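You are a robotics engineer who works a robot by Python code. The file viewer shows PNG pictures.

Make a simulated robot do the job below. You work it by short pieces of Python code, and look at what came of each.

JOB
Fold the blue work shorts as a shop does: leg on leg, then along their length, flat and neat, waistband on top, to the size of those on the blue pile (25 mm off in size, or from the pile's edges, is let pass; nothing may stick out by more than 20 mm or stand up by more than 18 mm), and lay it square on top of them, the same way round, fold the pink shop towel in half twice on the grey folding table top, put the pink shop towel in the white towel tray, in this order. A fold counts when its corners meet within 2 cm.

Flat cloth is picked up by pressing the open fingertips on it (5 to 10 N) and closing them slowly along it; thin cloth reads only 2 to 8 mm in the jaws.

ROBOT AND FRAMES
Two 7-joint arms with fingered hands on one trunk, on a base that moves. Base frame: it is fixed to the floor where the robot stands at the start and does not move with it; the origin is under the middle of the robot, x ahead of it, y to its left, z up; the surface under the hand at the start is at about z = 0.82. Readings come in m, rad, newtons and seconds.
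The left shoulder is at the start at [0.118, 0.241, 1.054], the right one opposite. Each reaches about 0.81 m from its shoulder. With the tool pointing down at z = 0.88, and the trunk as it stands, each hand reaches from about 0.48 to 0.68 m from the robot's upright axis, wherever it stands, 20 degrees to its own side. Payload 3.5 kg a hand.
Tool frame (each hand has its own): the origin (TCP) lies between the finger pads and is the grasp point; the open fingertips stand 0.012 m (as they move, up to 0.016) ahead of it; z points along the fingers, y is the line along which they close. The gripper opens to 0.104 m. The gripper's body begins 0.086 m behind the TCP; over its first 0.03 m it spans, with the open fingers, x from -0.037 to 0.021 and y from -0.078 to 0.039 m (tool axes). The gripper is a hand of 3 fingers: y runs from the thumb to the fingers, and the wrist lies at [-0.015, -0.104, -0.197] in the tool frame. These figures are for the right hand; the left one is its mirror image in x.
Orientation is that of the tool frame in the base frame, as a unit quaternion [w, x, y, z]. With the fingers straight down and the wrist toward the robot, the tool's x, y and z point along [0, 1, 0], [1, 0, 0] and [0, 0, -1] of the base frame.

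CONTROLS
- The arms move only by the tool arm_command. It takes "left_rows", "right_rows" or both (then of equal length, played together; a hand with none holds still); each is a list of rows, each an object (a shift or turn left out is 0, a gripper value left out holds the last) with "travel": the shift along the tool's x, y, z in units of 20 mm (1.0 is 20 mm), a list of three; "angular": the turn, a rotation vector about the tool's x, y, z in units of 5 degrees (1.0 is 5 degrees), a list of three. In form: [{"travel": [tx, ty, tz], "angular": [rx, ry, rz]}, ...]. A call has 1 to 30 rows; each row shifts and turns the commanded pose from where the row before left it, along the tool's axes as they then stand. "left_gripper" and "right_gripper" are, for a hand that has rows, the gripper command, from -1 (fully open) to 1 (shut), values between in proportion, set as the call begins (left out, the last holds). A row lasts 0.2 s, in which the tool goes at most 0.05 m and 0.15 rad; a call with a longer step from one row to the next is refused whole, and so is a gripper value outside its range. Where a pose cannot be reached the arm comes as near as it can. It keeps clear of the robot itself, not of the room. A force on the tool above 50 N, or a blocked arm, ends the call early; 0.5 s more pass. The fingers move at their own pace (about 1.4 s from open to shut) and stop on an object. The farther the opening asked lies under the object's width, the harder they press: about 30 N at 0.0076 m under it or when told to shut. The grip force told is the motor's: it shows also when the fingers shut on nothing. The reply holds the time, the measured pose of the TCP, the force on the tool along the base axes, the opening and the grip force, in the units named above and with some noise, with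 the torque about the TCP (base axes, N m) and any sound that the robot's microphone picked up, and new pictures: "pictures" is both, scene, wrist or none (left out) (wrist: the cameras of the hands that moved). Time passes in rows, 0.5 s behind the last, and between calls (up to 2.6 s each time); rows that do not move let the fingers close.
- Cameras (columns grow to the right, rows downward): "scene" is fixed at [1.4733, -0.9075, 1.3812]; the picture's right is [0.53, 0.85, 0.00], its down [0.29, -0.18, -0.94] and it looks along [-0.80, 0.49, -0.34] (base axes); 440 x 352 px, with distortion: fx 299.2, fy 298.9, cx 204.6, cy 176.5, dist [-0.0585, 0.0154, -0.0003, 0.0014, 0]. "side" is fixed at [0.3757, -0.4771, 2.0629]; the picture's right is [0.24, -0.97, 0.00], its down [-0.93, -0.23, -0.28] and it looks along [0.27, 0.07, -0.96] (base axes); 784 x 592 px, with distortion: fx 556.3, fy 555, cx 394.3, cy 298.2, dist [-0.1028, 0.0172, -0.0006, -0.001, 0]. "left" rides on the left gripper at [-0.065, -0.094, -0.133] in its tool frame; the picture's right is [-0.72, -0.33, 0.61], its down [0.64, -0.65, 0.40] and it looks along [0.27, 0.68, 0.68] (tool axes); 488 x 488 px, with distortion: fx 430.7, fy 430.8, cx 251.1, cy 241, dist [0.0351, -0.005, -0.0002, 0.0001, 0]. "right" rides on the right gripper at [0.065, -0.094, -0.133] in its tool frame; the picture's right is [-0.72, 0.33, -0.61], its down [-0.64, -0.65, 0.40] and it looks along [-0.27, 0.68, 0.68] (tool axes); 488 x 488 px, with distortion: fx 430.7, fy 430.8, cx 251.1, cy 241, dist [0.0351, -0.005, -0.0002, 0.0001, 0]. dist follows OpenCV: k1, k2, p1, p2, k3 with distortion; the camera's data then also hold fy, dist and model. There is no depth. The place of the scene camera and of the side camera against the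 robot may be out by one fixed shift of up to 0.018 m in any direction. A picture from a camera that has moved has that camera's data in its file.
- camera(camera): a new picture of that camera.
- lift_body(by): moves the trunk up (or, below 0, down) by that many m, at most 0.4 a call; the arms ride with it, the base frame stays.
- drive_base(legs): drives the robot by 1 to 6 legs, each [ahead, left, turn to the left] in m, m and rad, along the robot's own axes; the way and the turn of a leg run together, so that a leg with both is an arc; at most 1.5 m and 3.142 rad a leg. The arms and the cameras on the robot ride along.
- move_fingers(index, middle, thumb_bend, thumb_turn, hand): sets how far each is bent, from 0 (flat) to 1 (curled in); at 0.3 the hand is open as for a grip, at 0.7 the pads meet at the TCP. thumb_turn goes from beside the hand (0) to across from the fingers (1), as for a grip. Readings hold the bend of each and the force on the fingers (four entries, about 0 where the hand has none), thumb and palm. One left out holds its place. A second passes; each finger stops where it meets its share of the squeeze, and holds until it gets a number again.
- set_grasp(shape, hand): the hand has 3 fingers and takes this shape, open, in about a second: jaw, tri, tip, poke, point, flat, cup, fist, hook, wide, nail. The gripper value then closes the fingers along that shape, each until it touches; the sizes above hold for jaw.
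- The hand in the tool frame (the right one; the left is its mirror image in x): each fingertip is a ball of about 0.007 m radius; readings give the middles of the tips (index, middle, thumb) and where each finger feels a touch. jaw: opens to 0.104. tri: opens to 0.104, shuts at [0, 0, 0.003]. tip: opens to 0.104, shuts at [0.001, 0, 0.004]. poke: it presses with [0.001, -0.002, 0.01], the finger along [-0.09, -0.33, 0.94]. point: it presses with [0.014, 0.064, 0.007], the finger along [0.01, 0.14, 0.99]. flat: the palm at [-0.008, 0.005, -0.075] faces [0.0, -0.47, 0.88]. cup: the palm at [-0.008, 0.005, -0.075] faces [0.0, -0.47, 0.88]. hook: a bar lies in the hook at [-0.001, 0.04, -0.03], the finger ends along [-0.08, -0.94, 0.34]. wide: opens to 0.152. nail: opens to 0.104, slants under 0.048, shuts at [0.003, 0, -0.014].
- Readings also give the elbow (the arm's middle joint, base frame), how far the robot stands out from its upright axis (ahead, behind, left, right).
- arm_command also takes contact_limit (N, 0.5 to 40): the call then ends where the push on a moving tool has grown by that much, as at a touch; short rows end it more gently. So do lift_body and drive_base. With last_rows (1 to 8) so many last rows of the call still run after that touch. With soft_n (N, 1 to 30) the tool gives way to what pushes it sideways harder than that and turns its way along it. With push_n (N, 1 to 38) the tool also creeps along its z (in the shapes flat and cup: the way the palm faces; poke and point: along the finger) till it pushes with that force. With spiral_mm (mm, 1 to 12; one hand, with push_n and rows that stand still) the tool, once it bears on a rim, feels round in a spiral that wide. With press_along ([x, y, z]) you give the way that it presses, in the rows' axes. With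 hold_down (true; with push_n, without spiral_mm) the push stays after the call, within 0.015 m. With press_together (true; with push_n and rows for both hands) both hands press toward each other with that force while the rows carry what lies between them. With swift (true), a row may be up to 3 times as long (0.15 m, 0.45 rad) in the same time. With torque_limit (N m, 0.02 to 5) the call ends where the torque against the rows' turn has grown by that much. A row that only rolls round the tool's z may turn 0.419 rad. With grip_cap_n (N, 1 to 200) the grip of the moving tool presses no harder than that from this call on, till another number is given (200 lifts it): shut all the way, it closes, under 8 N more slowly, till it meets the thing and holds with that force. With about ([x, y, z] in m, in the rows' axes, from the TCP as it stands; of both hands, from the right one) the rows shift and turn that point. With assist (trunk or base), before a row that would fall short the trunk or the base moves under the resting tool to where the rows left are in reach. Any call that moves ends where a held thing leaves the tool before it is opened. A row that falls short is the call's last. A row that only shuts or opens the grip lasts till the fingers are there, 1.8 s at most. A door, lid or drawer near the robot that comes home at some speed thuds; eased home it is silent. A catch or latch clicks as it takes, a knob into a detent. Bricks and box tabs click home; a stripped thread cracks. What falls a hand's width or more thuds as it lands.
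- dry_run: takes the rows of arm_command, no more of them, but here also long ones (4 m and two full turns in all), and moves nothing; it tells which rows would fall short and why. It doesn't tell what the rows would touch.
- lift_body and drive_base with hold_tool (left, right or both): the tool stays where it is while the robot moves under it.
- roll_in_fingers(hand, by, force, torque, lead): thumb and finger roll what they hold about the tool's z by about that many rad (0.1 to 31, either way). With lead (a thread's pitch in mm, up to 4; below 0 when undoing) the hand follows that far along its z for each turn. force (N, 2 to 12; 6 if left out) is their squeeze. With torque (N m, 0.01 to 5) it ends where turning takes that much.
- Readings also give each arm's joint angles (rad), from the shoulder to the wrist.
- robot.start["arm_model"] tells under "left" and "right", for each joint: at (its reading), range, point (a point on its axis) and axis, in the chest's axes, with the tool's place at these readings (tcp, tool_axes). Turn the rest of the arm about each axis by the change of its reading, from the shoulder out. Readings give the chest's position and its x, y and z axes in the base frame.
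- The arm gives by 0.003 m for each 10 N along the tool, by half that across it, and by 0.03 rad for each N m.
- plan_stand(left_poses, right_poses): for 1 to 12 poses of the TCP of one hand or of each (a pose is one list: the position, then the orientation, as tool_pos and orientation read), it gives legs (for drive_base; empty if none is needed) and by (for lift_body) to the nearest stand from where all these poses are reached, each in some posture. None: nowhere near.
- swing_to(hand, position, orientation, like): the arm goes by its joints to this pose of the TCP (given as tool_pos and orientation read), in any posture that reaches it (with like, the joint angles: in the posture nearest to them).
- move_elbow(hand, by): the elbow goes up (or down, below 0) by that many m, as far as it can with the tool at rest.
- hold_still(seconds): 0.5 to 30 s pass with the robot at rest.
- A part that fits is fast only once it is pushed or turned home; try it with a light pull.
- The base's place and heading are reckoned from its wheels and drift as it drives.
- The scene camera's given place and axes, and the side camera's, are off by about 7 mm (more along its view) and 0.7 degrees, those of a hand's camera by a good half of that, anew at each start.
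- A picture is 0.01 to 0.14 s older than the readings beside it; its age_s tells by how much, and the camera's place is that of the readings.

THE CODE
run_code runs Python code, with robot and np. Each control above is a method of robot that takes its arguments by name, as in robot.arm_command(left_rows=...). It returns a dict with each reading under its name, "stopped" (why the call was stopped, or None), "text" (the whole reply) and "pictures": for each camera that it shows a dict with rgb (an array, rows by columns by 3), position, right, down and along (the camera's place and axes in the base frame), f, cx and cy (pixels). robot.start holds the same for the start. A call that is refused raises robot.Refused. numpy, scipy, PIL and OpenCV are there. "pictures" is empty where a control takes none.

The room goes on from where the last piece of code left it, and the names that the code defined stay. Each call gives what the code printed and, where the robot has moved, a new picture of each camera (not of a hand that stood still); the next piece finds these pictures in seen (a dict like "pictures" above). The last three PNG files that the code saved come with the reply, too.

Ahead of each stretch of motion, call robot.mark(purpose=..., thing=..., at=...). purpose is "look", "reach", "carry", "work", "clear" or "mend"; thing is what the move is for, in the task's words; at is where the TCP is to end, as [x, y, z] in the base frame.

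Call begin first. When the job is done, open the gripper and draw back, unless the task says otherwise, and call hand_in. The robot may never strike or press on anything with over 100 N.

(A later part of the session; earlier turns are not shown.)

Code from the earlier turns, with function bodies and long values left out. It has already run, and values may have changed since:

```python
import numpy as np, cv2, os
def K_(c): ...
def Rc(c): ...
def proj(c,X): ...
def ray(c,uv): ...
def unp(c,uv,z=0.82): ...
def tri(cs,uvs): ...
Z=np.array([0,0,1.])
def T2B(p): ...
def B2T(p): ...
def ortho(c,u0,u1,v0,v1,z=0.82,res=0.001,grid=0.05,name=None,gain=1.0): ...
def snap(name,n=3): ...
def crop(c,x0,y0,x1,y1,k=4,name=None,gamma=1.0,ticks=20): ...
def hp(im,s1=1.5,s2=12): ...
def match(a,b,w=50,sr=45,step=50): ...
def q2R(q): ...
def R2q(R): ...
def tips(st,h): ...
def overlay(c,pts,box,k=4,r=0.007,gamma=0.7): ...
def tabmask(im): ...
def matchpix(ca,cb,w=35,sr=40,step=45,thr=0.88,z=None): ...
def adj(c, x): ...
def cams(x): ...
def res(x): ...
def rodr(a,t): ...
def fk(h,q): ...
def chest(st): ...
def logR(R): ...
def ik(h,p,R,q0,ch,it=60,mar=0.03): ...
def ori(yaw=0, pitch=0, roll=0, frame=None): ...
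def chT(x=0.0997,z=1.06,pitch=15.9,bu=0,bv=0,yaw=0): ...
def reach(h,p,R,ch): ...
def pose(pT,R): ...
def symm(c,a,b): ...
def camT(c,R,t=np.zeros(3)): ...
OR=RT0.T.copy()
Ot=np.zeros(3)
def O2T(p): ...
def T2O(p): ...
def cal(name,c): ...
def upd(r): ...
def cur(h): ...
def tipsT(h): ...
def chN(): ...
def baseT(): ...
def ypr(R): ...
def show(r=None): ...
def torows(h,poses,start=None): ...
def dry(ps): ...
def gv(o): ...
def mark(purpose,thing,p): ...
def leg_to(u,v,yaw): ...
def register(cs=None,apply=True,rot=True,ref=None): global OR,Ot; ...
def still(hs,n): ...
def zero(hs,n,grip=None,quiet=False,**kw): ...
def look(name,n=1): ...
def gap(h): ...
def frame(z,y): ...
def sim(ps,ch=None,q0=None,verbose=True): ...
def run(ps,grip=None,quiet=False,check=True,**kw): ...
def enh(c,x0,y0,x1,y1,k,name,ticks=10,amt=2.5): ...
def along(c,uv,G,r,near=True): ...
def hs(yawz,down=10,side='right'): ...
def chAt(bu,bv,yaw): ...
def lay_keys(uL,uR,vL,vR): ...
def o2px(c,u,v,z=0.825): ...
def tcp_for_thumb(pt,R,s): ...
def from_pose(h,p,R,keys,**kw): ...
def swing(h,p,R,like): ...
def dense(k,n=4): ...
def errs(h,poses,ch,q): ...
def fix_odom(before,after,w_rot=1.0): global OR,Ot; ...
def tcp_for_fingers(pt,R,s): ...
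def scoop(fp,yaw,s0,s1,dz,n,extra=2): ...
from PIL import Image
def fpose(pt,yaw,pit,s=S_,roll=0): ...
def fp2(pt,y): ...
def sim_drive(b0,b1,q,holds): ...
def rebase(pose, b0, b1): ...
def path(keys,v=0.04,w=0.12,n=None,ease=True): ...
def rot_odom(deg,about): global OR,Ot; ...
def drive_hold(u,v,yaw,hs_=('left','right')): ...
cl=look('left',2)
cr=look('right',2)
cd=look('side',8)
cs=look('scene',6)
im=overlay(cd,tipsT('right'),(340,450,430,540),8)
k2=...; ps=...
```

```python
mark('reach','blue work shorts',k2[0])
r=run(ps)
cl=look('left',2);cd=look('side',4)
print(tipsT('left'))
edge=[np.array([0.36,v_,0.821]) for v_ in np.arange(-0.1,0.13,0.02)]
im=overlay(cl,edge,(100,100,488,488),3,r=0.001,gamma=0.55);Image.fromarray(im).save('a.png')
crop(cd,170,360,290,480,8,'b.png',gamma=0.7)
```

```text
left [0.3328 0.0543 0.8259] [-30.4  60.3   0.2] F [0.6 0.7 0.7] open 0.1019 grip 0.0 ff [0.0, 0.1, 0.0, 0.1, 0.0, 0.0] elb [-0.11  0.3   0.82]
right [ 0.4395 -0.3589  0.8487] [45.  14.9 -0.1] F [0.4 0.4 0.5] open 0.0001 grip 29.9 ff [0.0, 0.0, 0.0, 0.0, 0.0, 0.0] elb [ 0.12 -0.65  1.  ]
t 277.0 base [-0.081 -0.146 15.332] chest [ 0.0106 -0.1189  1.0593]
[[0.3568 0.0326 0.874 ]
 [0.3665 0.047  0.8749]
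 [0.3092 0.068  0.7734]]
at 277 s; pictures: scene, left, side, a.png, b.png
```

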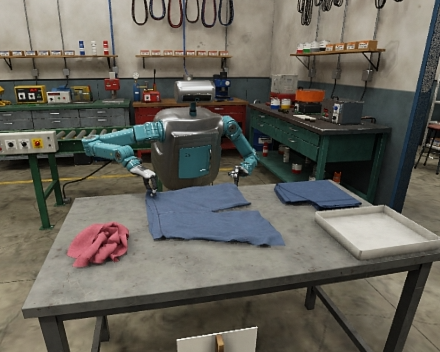

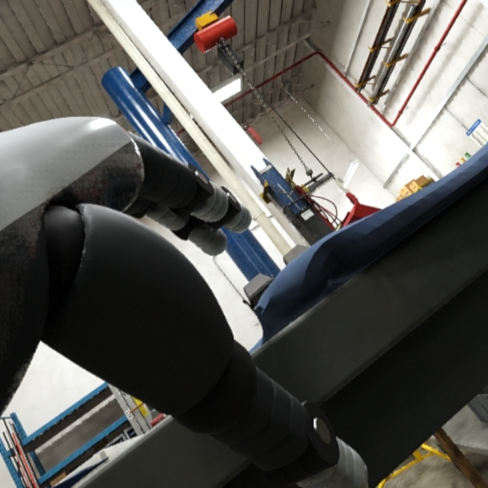

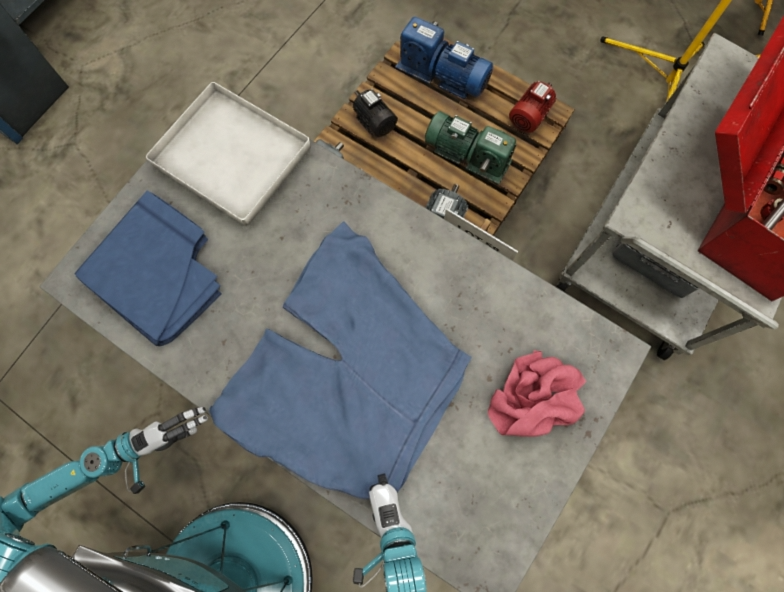

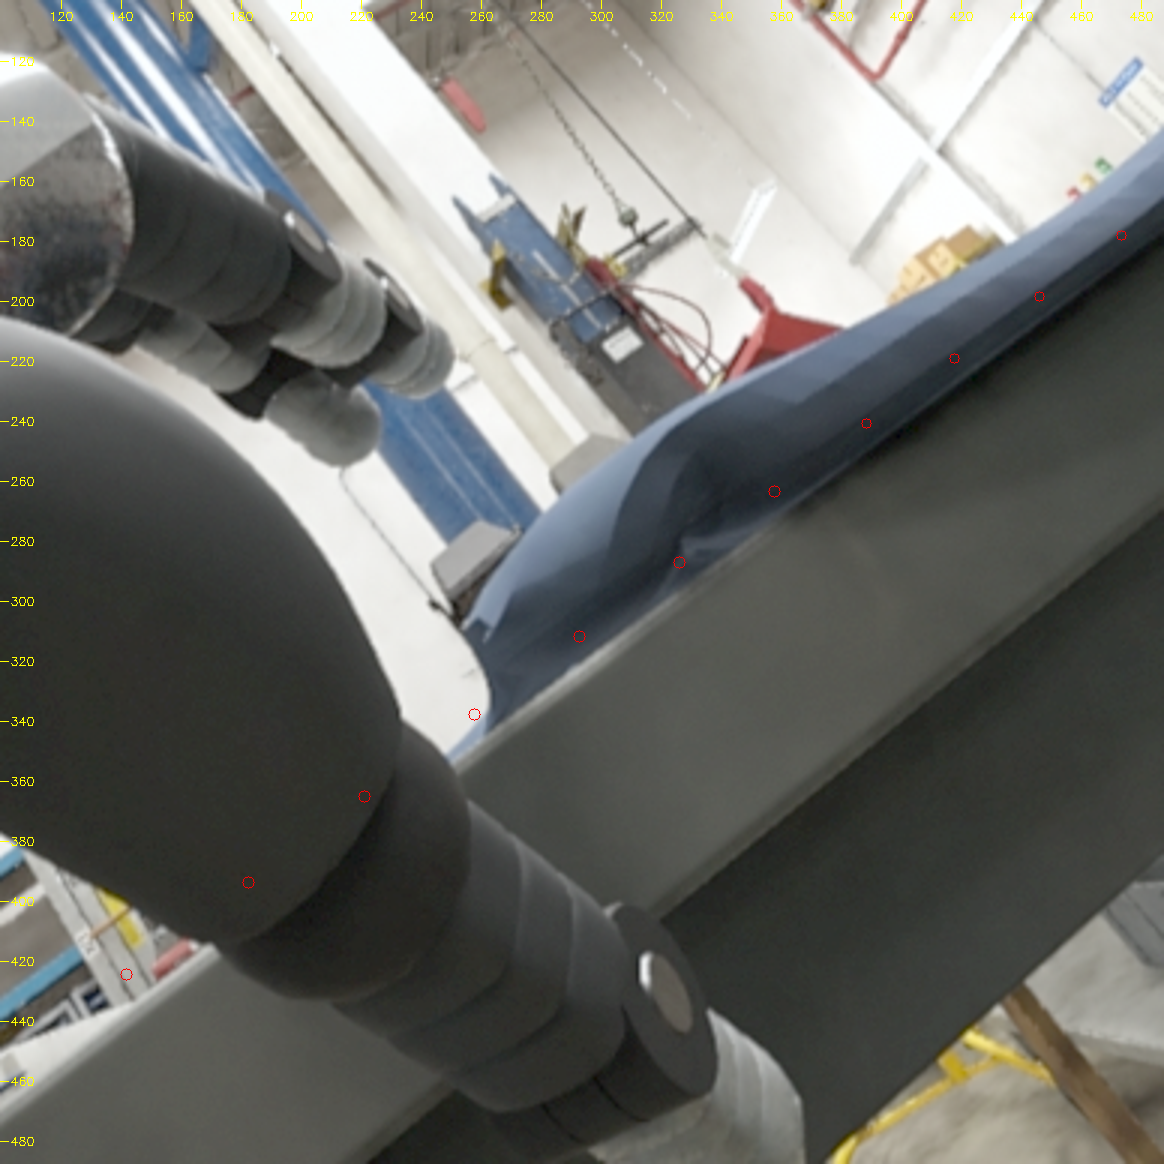

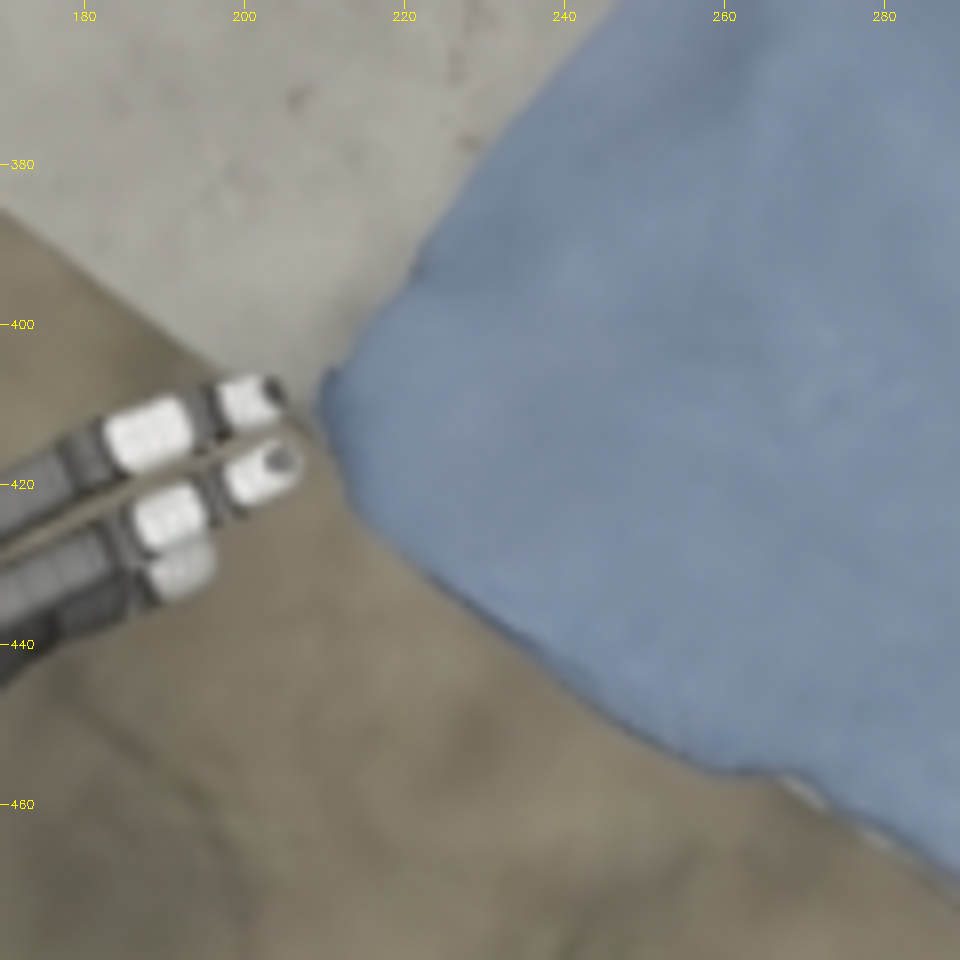

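```python
print(cl['position'])
a1=fpose((0.385,0.03,0.885),-30,48);a2=fpose((0.403,0.02,0.862),-30,40);a3=fpose((0.403,0.02,0.835),-30,40)
ps=path({'left':[a1,a2,a3]},v=0.018)
o=sim(ps);dry(ps)
print([ (a+b@np.array([0,-0.06,0.002])).round(3)[[0,2]].tolist() for a,b in ps['left']])
sim({'left':dense([a3,fpose((0.37,0.02,0.829),-30,40)])},None,o)
```

```text
[0.1633 0.0839 0.8056]
sim left err 0.0002 lowest joint over table 9 q [ 0.97  1.01 -1.31  2.32 -0.29 -0.51  1.27] elbow [0.02 0.38 0.92]
dry: 6 rows; every row is in reach
left fingertips at the last pose, as now bent (base frame): [[0.379, -0.12, 0.834], [0.393, -0.11, 0.833], [0.324, -0.047, 0.76]]
[[0.309, 0.783], [0.313, 0.795], [0.318, 0.796], [0.323, 0.785], [0.323, 0.769], [0.323, 0.76]]
sim left err 0.0002 lowest joint over table 9 q [ 0.86  1.07 -1.28  2.41 -0.41 -0.52  1.31] elbow [-0.    0.39  0.92]
at 277 s; pictures: scene, side
```

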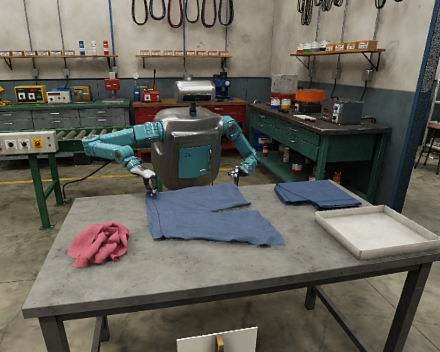

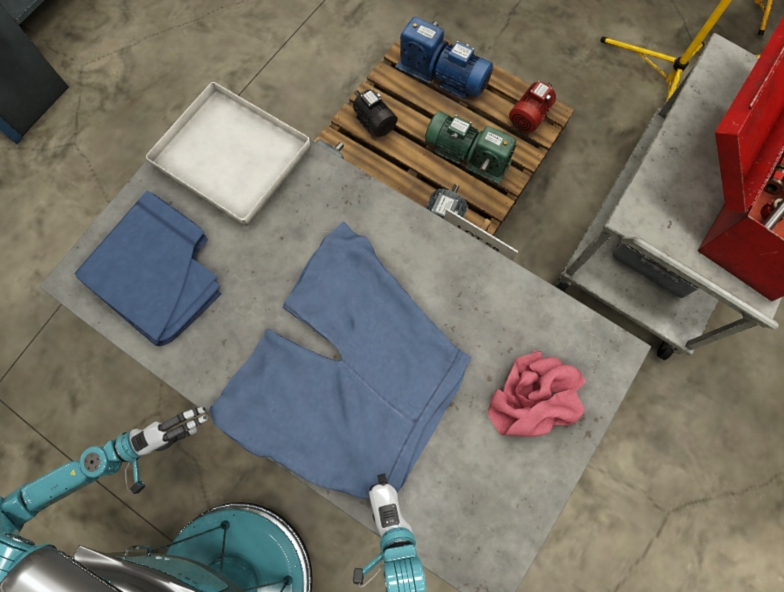

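```python
mark('work','blue work shorts',fpose((0.373,0.02,0.829),-30,40)[0])
r=run(ps,quiet=True)
p,R=cur('left');dn=[float(x) for x in R.T@np.array([0,0,-1.])]
r=zero(['left'],4,push_n=4,press_along=dn)
print(tipsT('left'))
p,R=cur('left')
ps=path({'left':[(p+[-0.030,0,0],R)]},v=0.008)
r=run(ps,push_n=4,press_along=dn)
print(tipsT('left'))
cl=look('left',2);cd=look('side',4)
im=overlay(cl,edge,(100,100,488,488),3,r=0.001,gamma=0.55);Image.fromarray(im).save('a.png')
ortho(cd,0.25,1.0,-0.5,0.3,0.825,name='b.png',gain=1.3)
```

```text
left [0.3594 0.0447 0.7939] [-29.7  39.6  -0.4] F [-0.3  0.2  2.4] open 0.1009 grip 0.1 ff [0.0, 0.1, 0.0, 0.1, 0.0, 0.1] elb [0.02 0.38 0.91]
right [ 0.4395 -0.359   0.8487] [45.  14.9 -0.1] F [-0.1 -0.3  0.2] open 0.0001 grip 29.6 ff [0.0, 0.1, 0.0, 0.0, 0.0, 0.1] elb [ 0.12 -0.65  1.  ]
t 280.0 base [-0.081 -0.146 15.332] chest [ 0.0122 -0.119   1.0589]
[[0.3979 0.0153 0.8306]
 [0.4064 0.0302 0.8281]
 [0.3211 0.0664 0.7544]]
left [0.3299 0.0427 0.798 ] [-29.9  40.2  -0.2] F [ 1.7 -0.7  5.7] open 0.1009 grip 0.0 ff [0.0, 0.0, 0.1, 0.0, 0.0, 0.1] elb [-0.01  0.38  0.91]
right [ 0.4393 -0.3591  0.8488] [45.  14.9 -0.1] F [-0.1  0.3  0.2] open 0.0001 grip 30.1 ff [0.0, 0.0, 0.1, 0.0, 0.0, 0.0] elb [ 0.12 -0.65  1.  ]
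t 282.0 base [-0.081 -0.146 15.332] chest [ 0.0121 -0.1192  1.059 ]
[[0.3622 0.0166 0.8292]
 [0.3765 0.0283 0.8327]
 [0.292  0.0644 0.7581]]
at 282 s; pictures: scene, left, side, a.png, b.png
```

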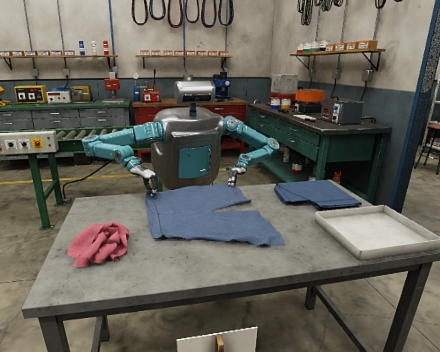

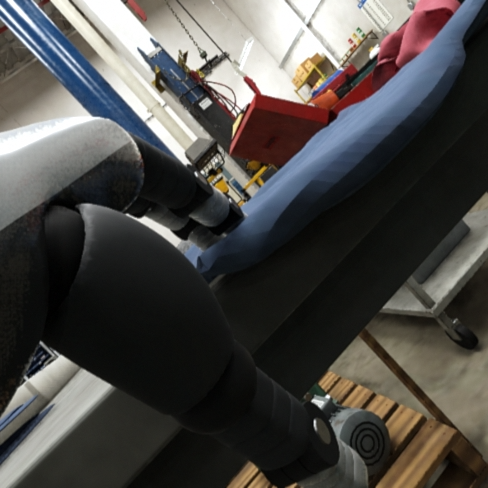

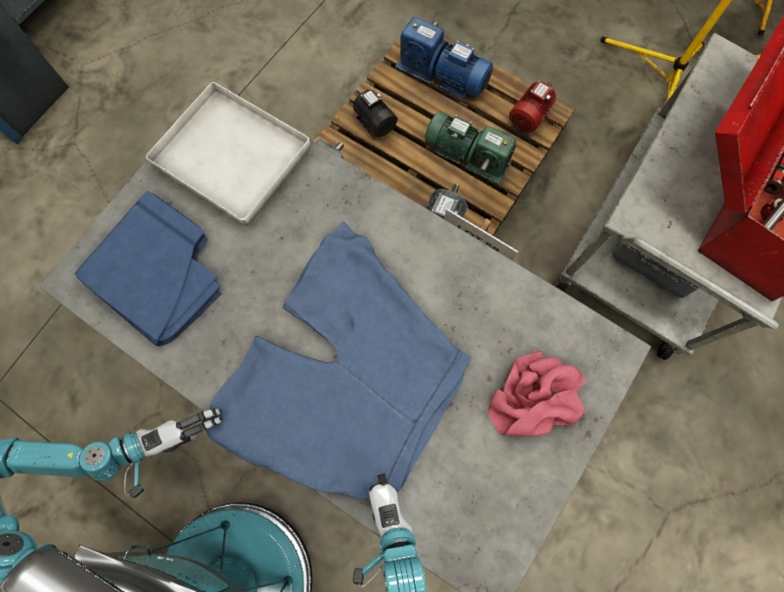

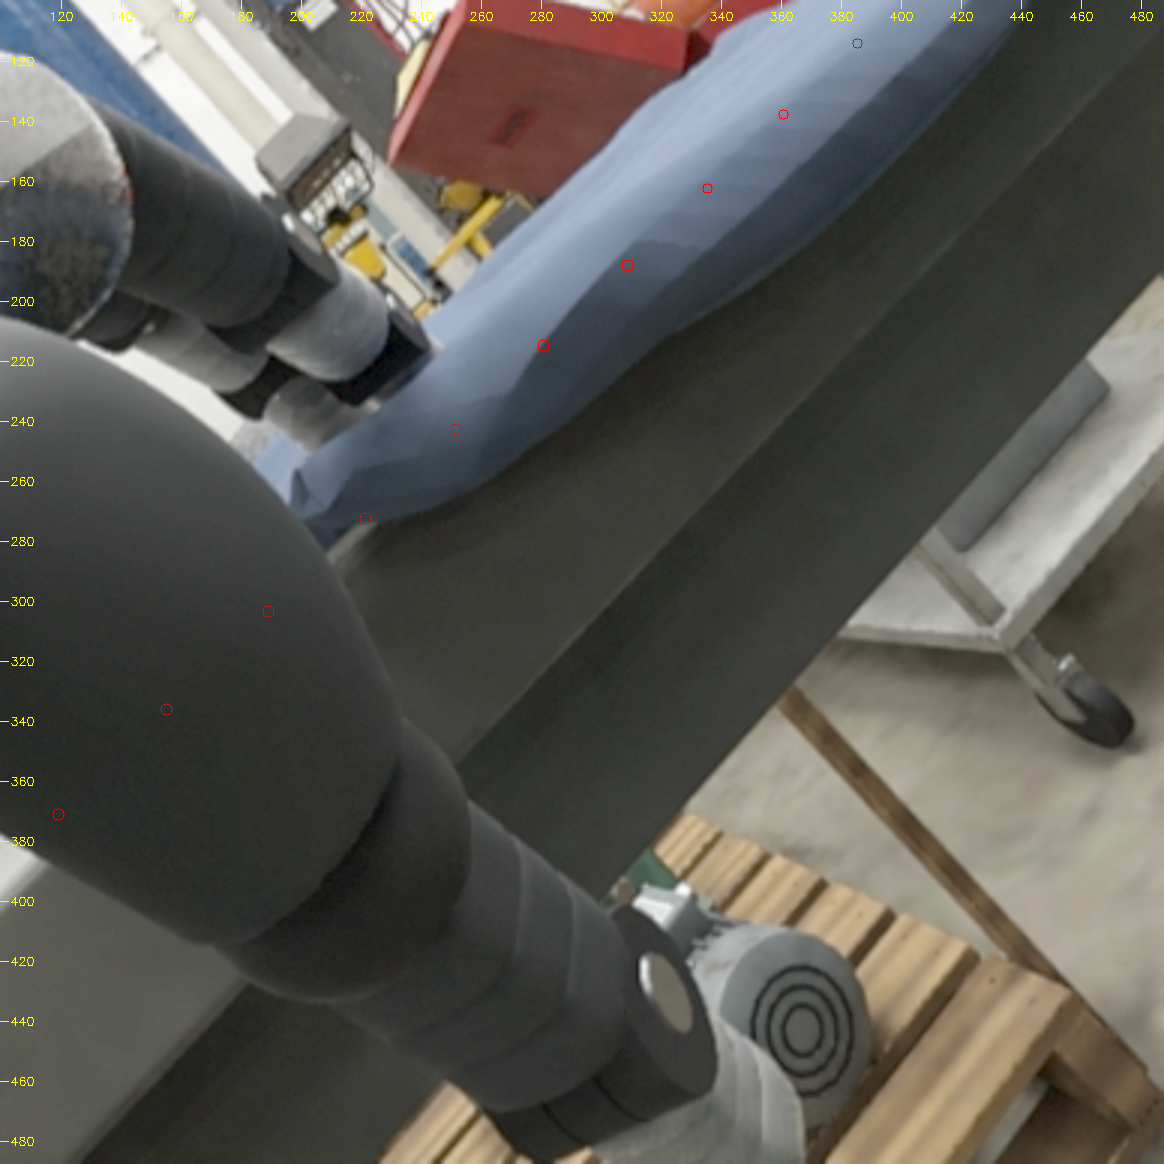

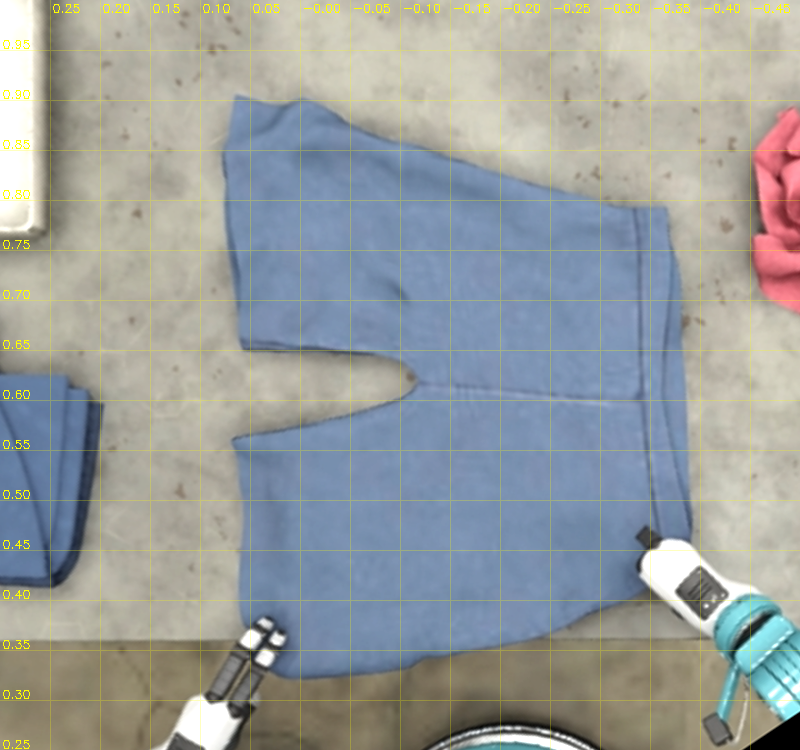

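```python
p,R=cur('left')
k1=(p+[-0.002,0.002,0.018],ori(-30,46));k2=((0.322,0.042,0.818),ori(-28,64))
ps=path({'left':[k1,k2]},v=0.018,w=0.09)
o=sim(ps);d=dry(ps)
print([ (a+b@np.array([0,-0.06,0.002])).round(3)[[0,2]].tolist() for a,b in ps['left']])
mark('reach','blue work shorts',k2[0])
r=run(ps)
cl=look('left',3);cd=look('side',6)
im=overlay(cl,edge,(180,120,488,420),4,r=0.001,gamma=0.5);Image.fromarray(im).save('a.png')
crop(cd,170,380,290,500,8,'b.png',gamma=0.7)
```

```text
sim left err 0.0002 lowest joint over table 9 q [ 0.17  0.86 -0.72  2.27 -1.87 -0.29  2.37] elbow [-0.09  0.33  0.84]
dry: 6 rows; every row is in reach
left fingertips at the last pose, as now bent (base frame): [[0.331, -0.093, 0.861], [0.346, -0.083, 0.868], [0.301, -0.051, 0.763]]
[[0.292, 0.766], [0.293, 0.771], [0.295, 0.769], [0.297, 0.766], [0.299, 0.764], [0.3, 0.763]]
left [0.3217 0.0424 0.817 ] [-27.5  63.3  -0.5] F [0.1 0.1 0.5] open 0.1037 grip 0.0 ff [0.1, 0.0, 0.0, 0.0, 0.1, 0.0] elb [-0.09  0.32  0.84]
right [ 0.4396 -0.359   0.8487] [45.  14.9 -0.1] F [0.9 0.2 0.2] open 0.0001 grip 29.9 ff [0.1, 0.1, 0.0, 0.1, 0.0, 0.0] elb [ 0.12 -0.65  1.  ]
t 283.7 base [-0.081 -0.146 15.332] chest [ 0.0123 -0.119   1.0591]
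at 284 s; pictures: scene, left, side, a.png, b.png
```

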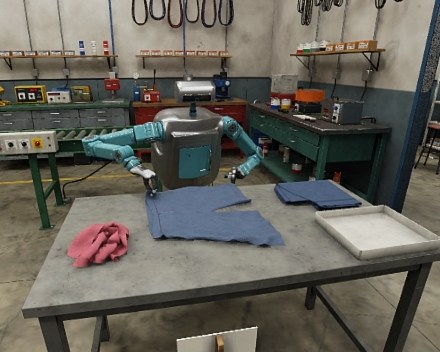

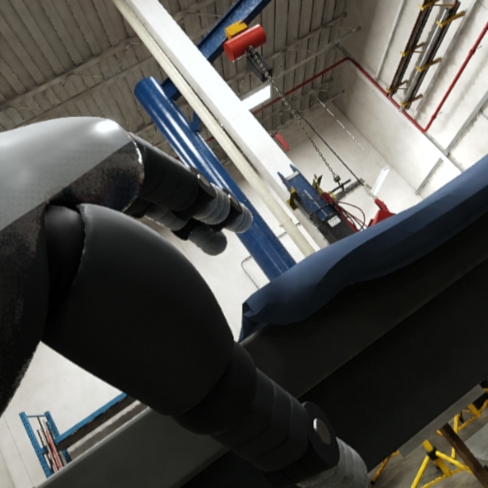

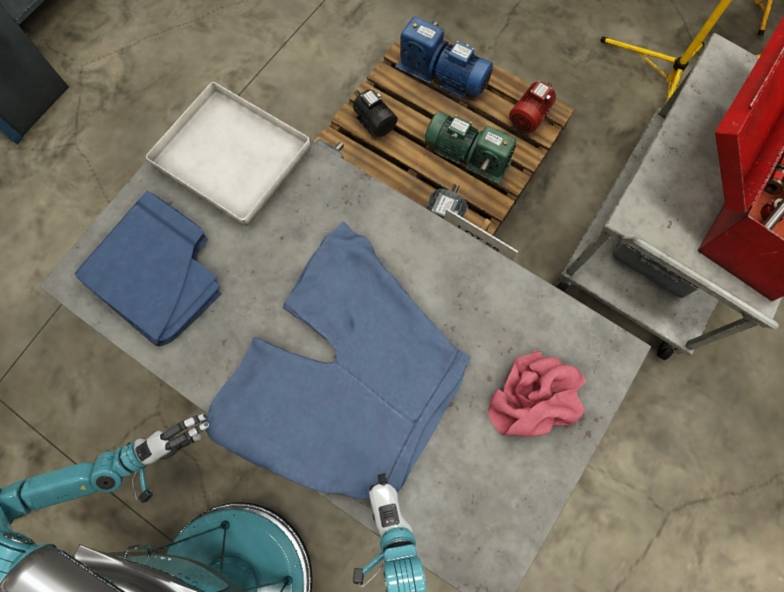

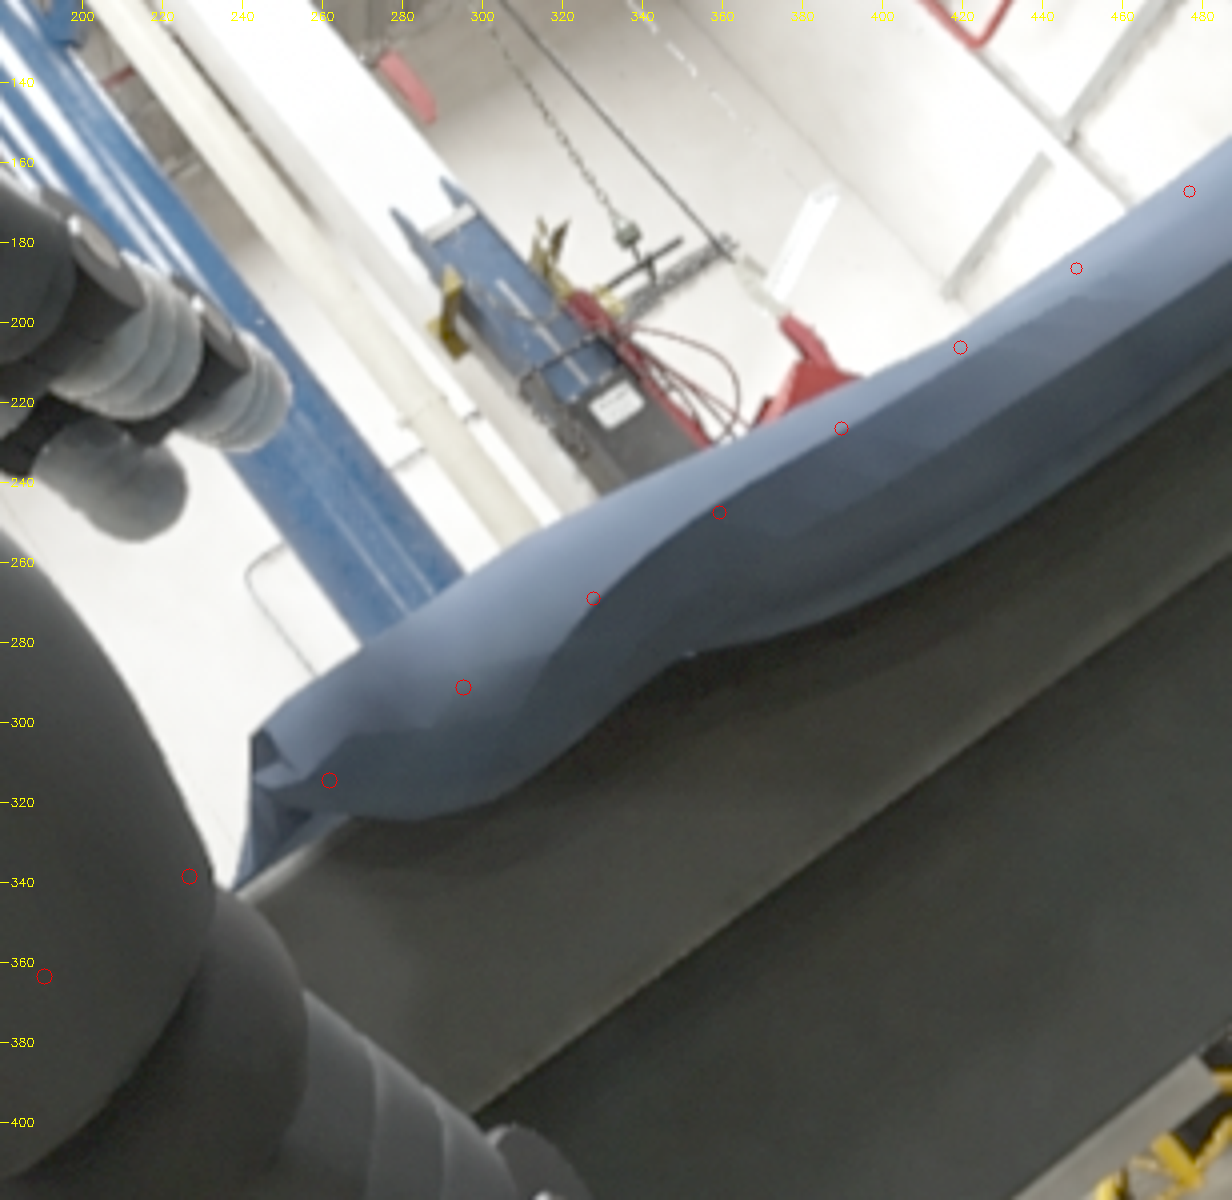

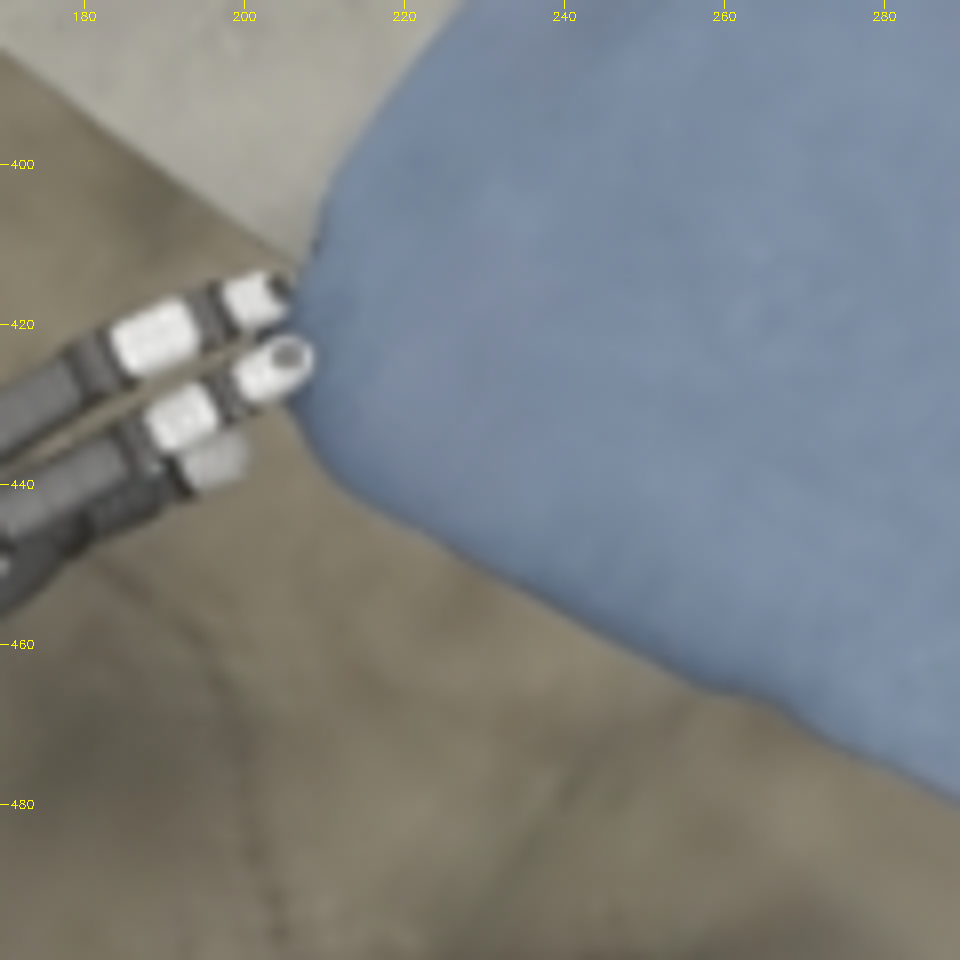

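```python
G1=((0.342,0.019,0.826),ori(-23,63))
ps=path({'left':[G1]},v=0.015);ps['left']+= [ps['left'][-1]]*8
sim(ps)
mark('reach','blue work shorts',G1[0])
r=run(ps,grip={'left':1})
print(tipsT('left'),gap('left'))
cl=look('left',3);cd=look('side',6)
crop(cl,180,170,488,440,4,'a.png',gamma=0.5)
crop(cd,170,380,290,500,8,'b.png',gamma=0.7)
```

```text
sim left err 0.0001 lowest joint over table 9 q [ 0.16  0.66 -0.69  2.3  -1.24 -0.25  1.6 ] elbow [-0.09  0.28  0.8 ]
left [0.344  0.02   0.8255] [-23.1  63.2  -0.1] F [0.2 0.6 0.2] open 0.0243 grip 0.0 ff [0.0, 0.1, 0.0, 0.0, 0.0, 0.0] elb [-0.09  0.28  0.8 ]
right [ 0.4395 -0.359   0.8487] [45.  14.9 -0.1] F [ 1.   0.8 -0.7] open 0.0001 grip 29.8 ff [0.0, 0.1, 0.0, 0.0, 0.0, 0.1] elb [ 0.12 -0.65  1.  ]
t 286.6 base [-0.081 -0.146 15.332] chest [ 0.0123 -0.119   1.0587]
[[0.3509 0.0103 0.8375]
 [0.3593 0.0255 0.8396]
 [0.3368 0.0222 0.8048]] [0.0371 0.0398]
at 288 s; pictures: scene, left, side, a.png, b.png
```

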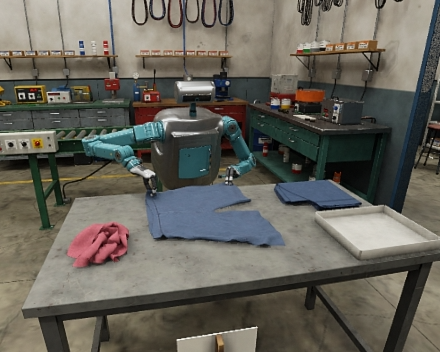

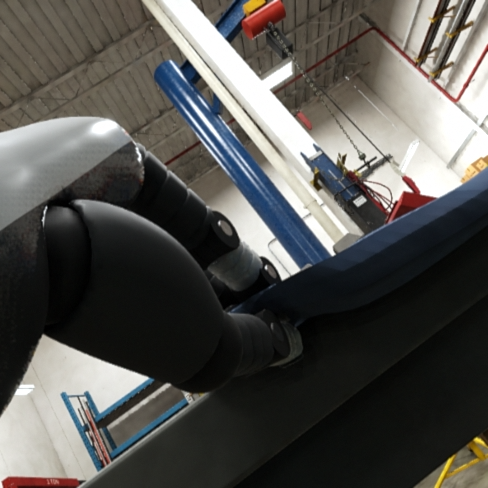

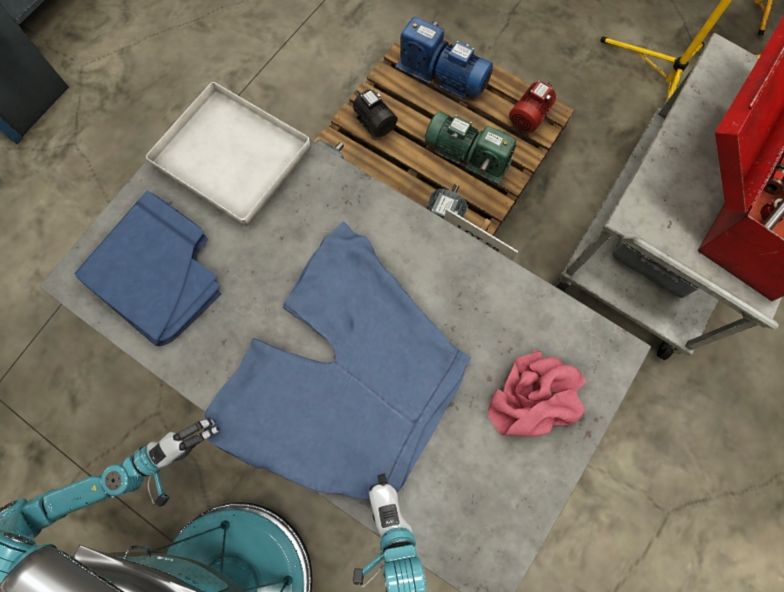

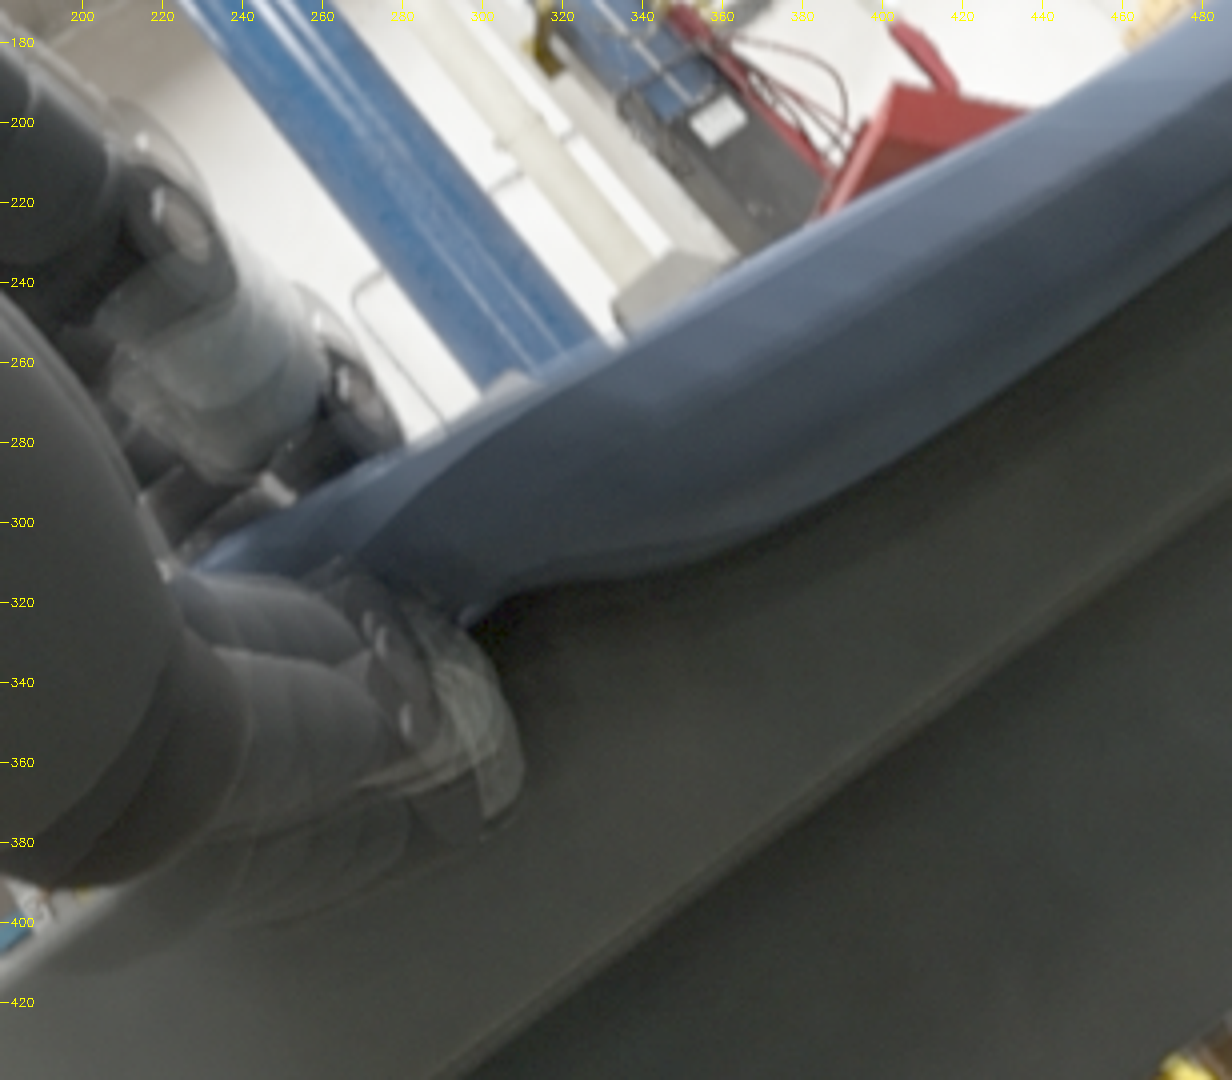

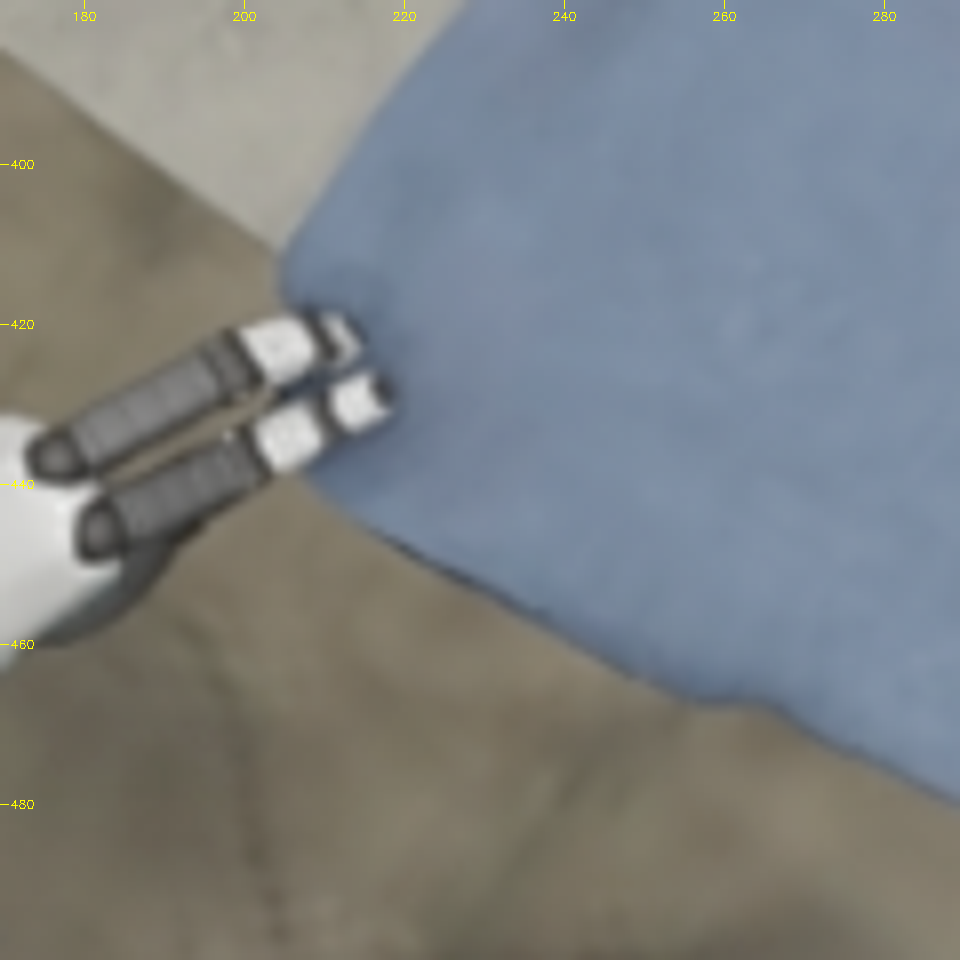

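```python
z0=0.826
A_=[(0.352,0.019,0.03,-22,58),(0.40,0.022,0.105,-17,50),(0.50,0.025,0.19,-9,42),(0.606,0.028,0.225,0,34),(0.675,0.030,0.208,5,29)]
W_=[(0.442,-0.359,0.034,43,15),(0.47,-0.356,0.072,35,15),(0.53,-0.353,0.118,22,15),(0.597,-0.349,0.137,8,15),(0.64,-0.346,0.127,-2,15)]
A2_=[(0.75,0.032,0.165,10,24),(0.82,0.034,0.095,16,20),(0.858,0.036,0.035,20,17)]
W2_=[(0.685,-0.343,0.103,-12,14),(0.728,-0.34,0.064,-23,13),(0.751,-0.338,0.034,-30,12)]
mk=lambda L:[((a,b,z0+c),ori(d,e)) for a,b,c,d,e in L]
ps=path({'left':mk(A_),'right':mk(W_)},v=0.028)
print(len(ps['left']))
o=sim(ps);dry(ps)
for b2 in [(0.10,-0.10,0),(0.10,-0.08,-5),(0.09,-0.12,-8)]:
    q,w=sim_drive(baseT(),b2,o,{'left':ps['left'][-1],'right':ps['right'][-1]});print(b2,w,q)
    sim({'left':dense([ps['left'][-1]]+mk(A2_)),'right':dense([ps['right'][-1]]+mk(W2_))},chAt(*b2),q)
print([round(np.linalg.norm(a[0]-b[0]),3) for a,b in zip(ps['left'],ps['right'])])
```

```text
17
sim left err 0.0009 lowest joint over table 1.029 q [ 1.77 -0.04 -0.97  0.99  0.4  -1.12  0.74] elbow [0.27 0.16 1.05]
sim right err 0.0003 lowest joint over table 1.017 q [-0.76  2.02  1.11  1.84  0.97 -1.08  1.19] elbow [ 0.3  -0.56  1.12]
dry: 17 rows; every row is in reach
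left fingertips at the last pose, as now bent (base frame): [[0.647, -0.206, 1.033], [0.65, -0.188, 1.032], [0.636, -0.196, 1.027]]
right fingertips at the last pose, as now bent (base frame): [[0.493, -0.538, 0.949], [0.486, -0.552, 0.95], [0.479, -0.54, 0.946]]
(0.1, -0.1, 0) 5.473592859445033e-05 {'left': array([ 1.5693,  0.4695, -0.8697,  2.2121,  0.3892, -1.9721,  1.0634]), 'right': array([-0.7023,  2.0269,  1.1589,  2.338 ,  0.9464, -1.2262,  1.3973])}
sim left err 0.0 lowest joint over table 0.96 q [ 1.48  0.21 -1.03  1.19  0.2  -1.42  1.11] elbow [0.5  0.18 0.96]
sim right err 0.0002 lowest joint over table 1.031 q [-1.01  2.51  1.11  1.78  0.87 -1.38  1.83] elbow [ 0.47 -0.5   1.11]
(0.1, -0.08, -5) 6.904861604702788e-05 {'left': array([ 1.6878,  0.5984, -0.99  ,  2.2696,  0.5015, -1.9961,  1.2349]), 'right': array([-0.7368,  2.1192,  1.1704,  2.2521,  0.9555, -1.139 ,  1.3607])}
sim left err 0.0 lowest joint over table 0.974 q [ 1.53  0.35 -1.16  1.31  0.3  -1.47  1.25] elbow [0.52 0.2  0.97]
sim right err 0.0028 lowest joint over table 1.032 q [-1.14  2.56  1.29  1.7   0.8  -1.39  1.7 ] elbow [ 0.44 -0.5   1.09]
(0.09, -0.12, -8) 8.20415049345391e-05 {'left': array([ 1.5011,  0.7348, -0.7384,  2.3389,  0.4808, -1.9803,  1.0688]), 'right': array([-0.7859,  2.3561,  1.2137,  2.162 ,  0.9525, -1.154 ,  1.4719])}
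sim left err 0.0 lowest joint over table 0.948 q [ 1.4   0.48 -0.93  1.4   0.22 -1.47  1.11] elbow [0.51 0.18 0.95]
sim right err 0.0519 lowest joint over table 1.036 q [-1.14  2.56  1.31  1.76  0.78 -1.29  1.72] elbow [ 0.41 -0.55  1.09]
[np.float64(0.39), np.float64(0.388), np.float64(0.387), np.float64(0.386), np.float64(0.386), np.float64(0.386), np.float64(0.385), np.float64(0.386), np.float64(0.386), np.float64(0.386), np.float64(0.386), np.float64(0.387), np.float64(0.387), np.float64(0.387), np.float64(0.387), np.float64(0.387), np.float64(0.386)]
at 288 s; pictures: scene, side
```

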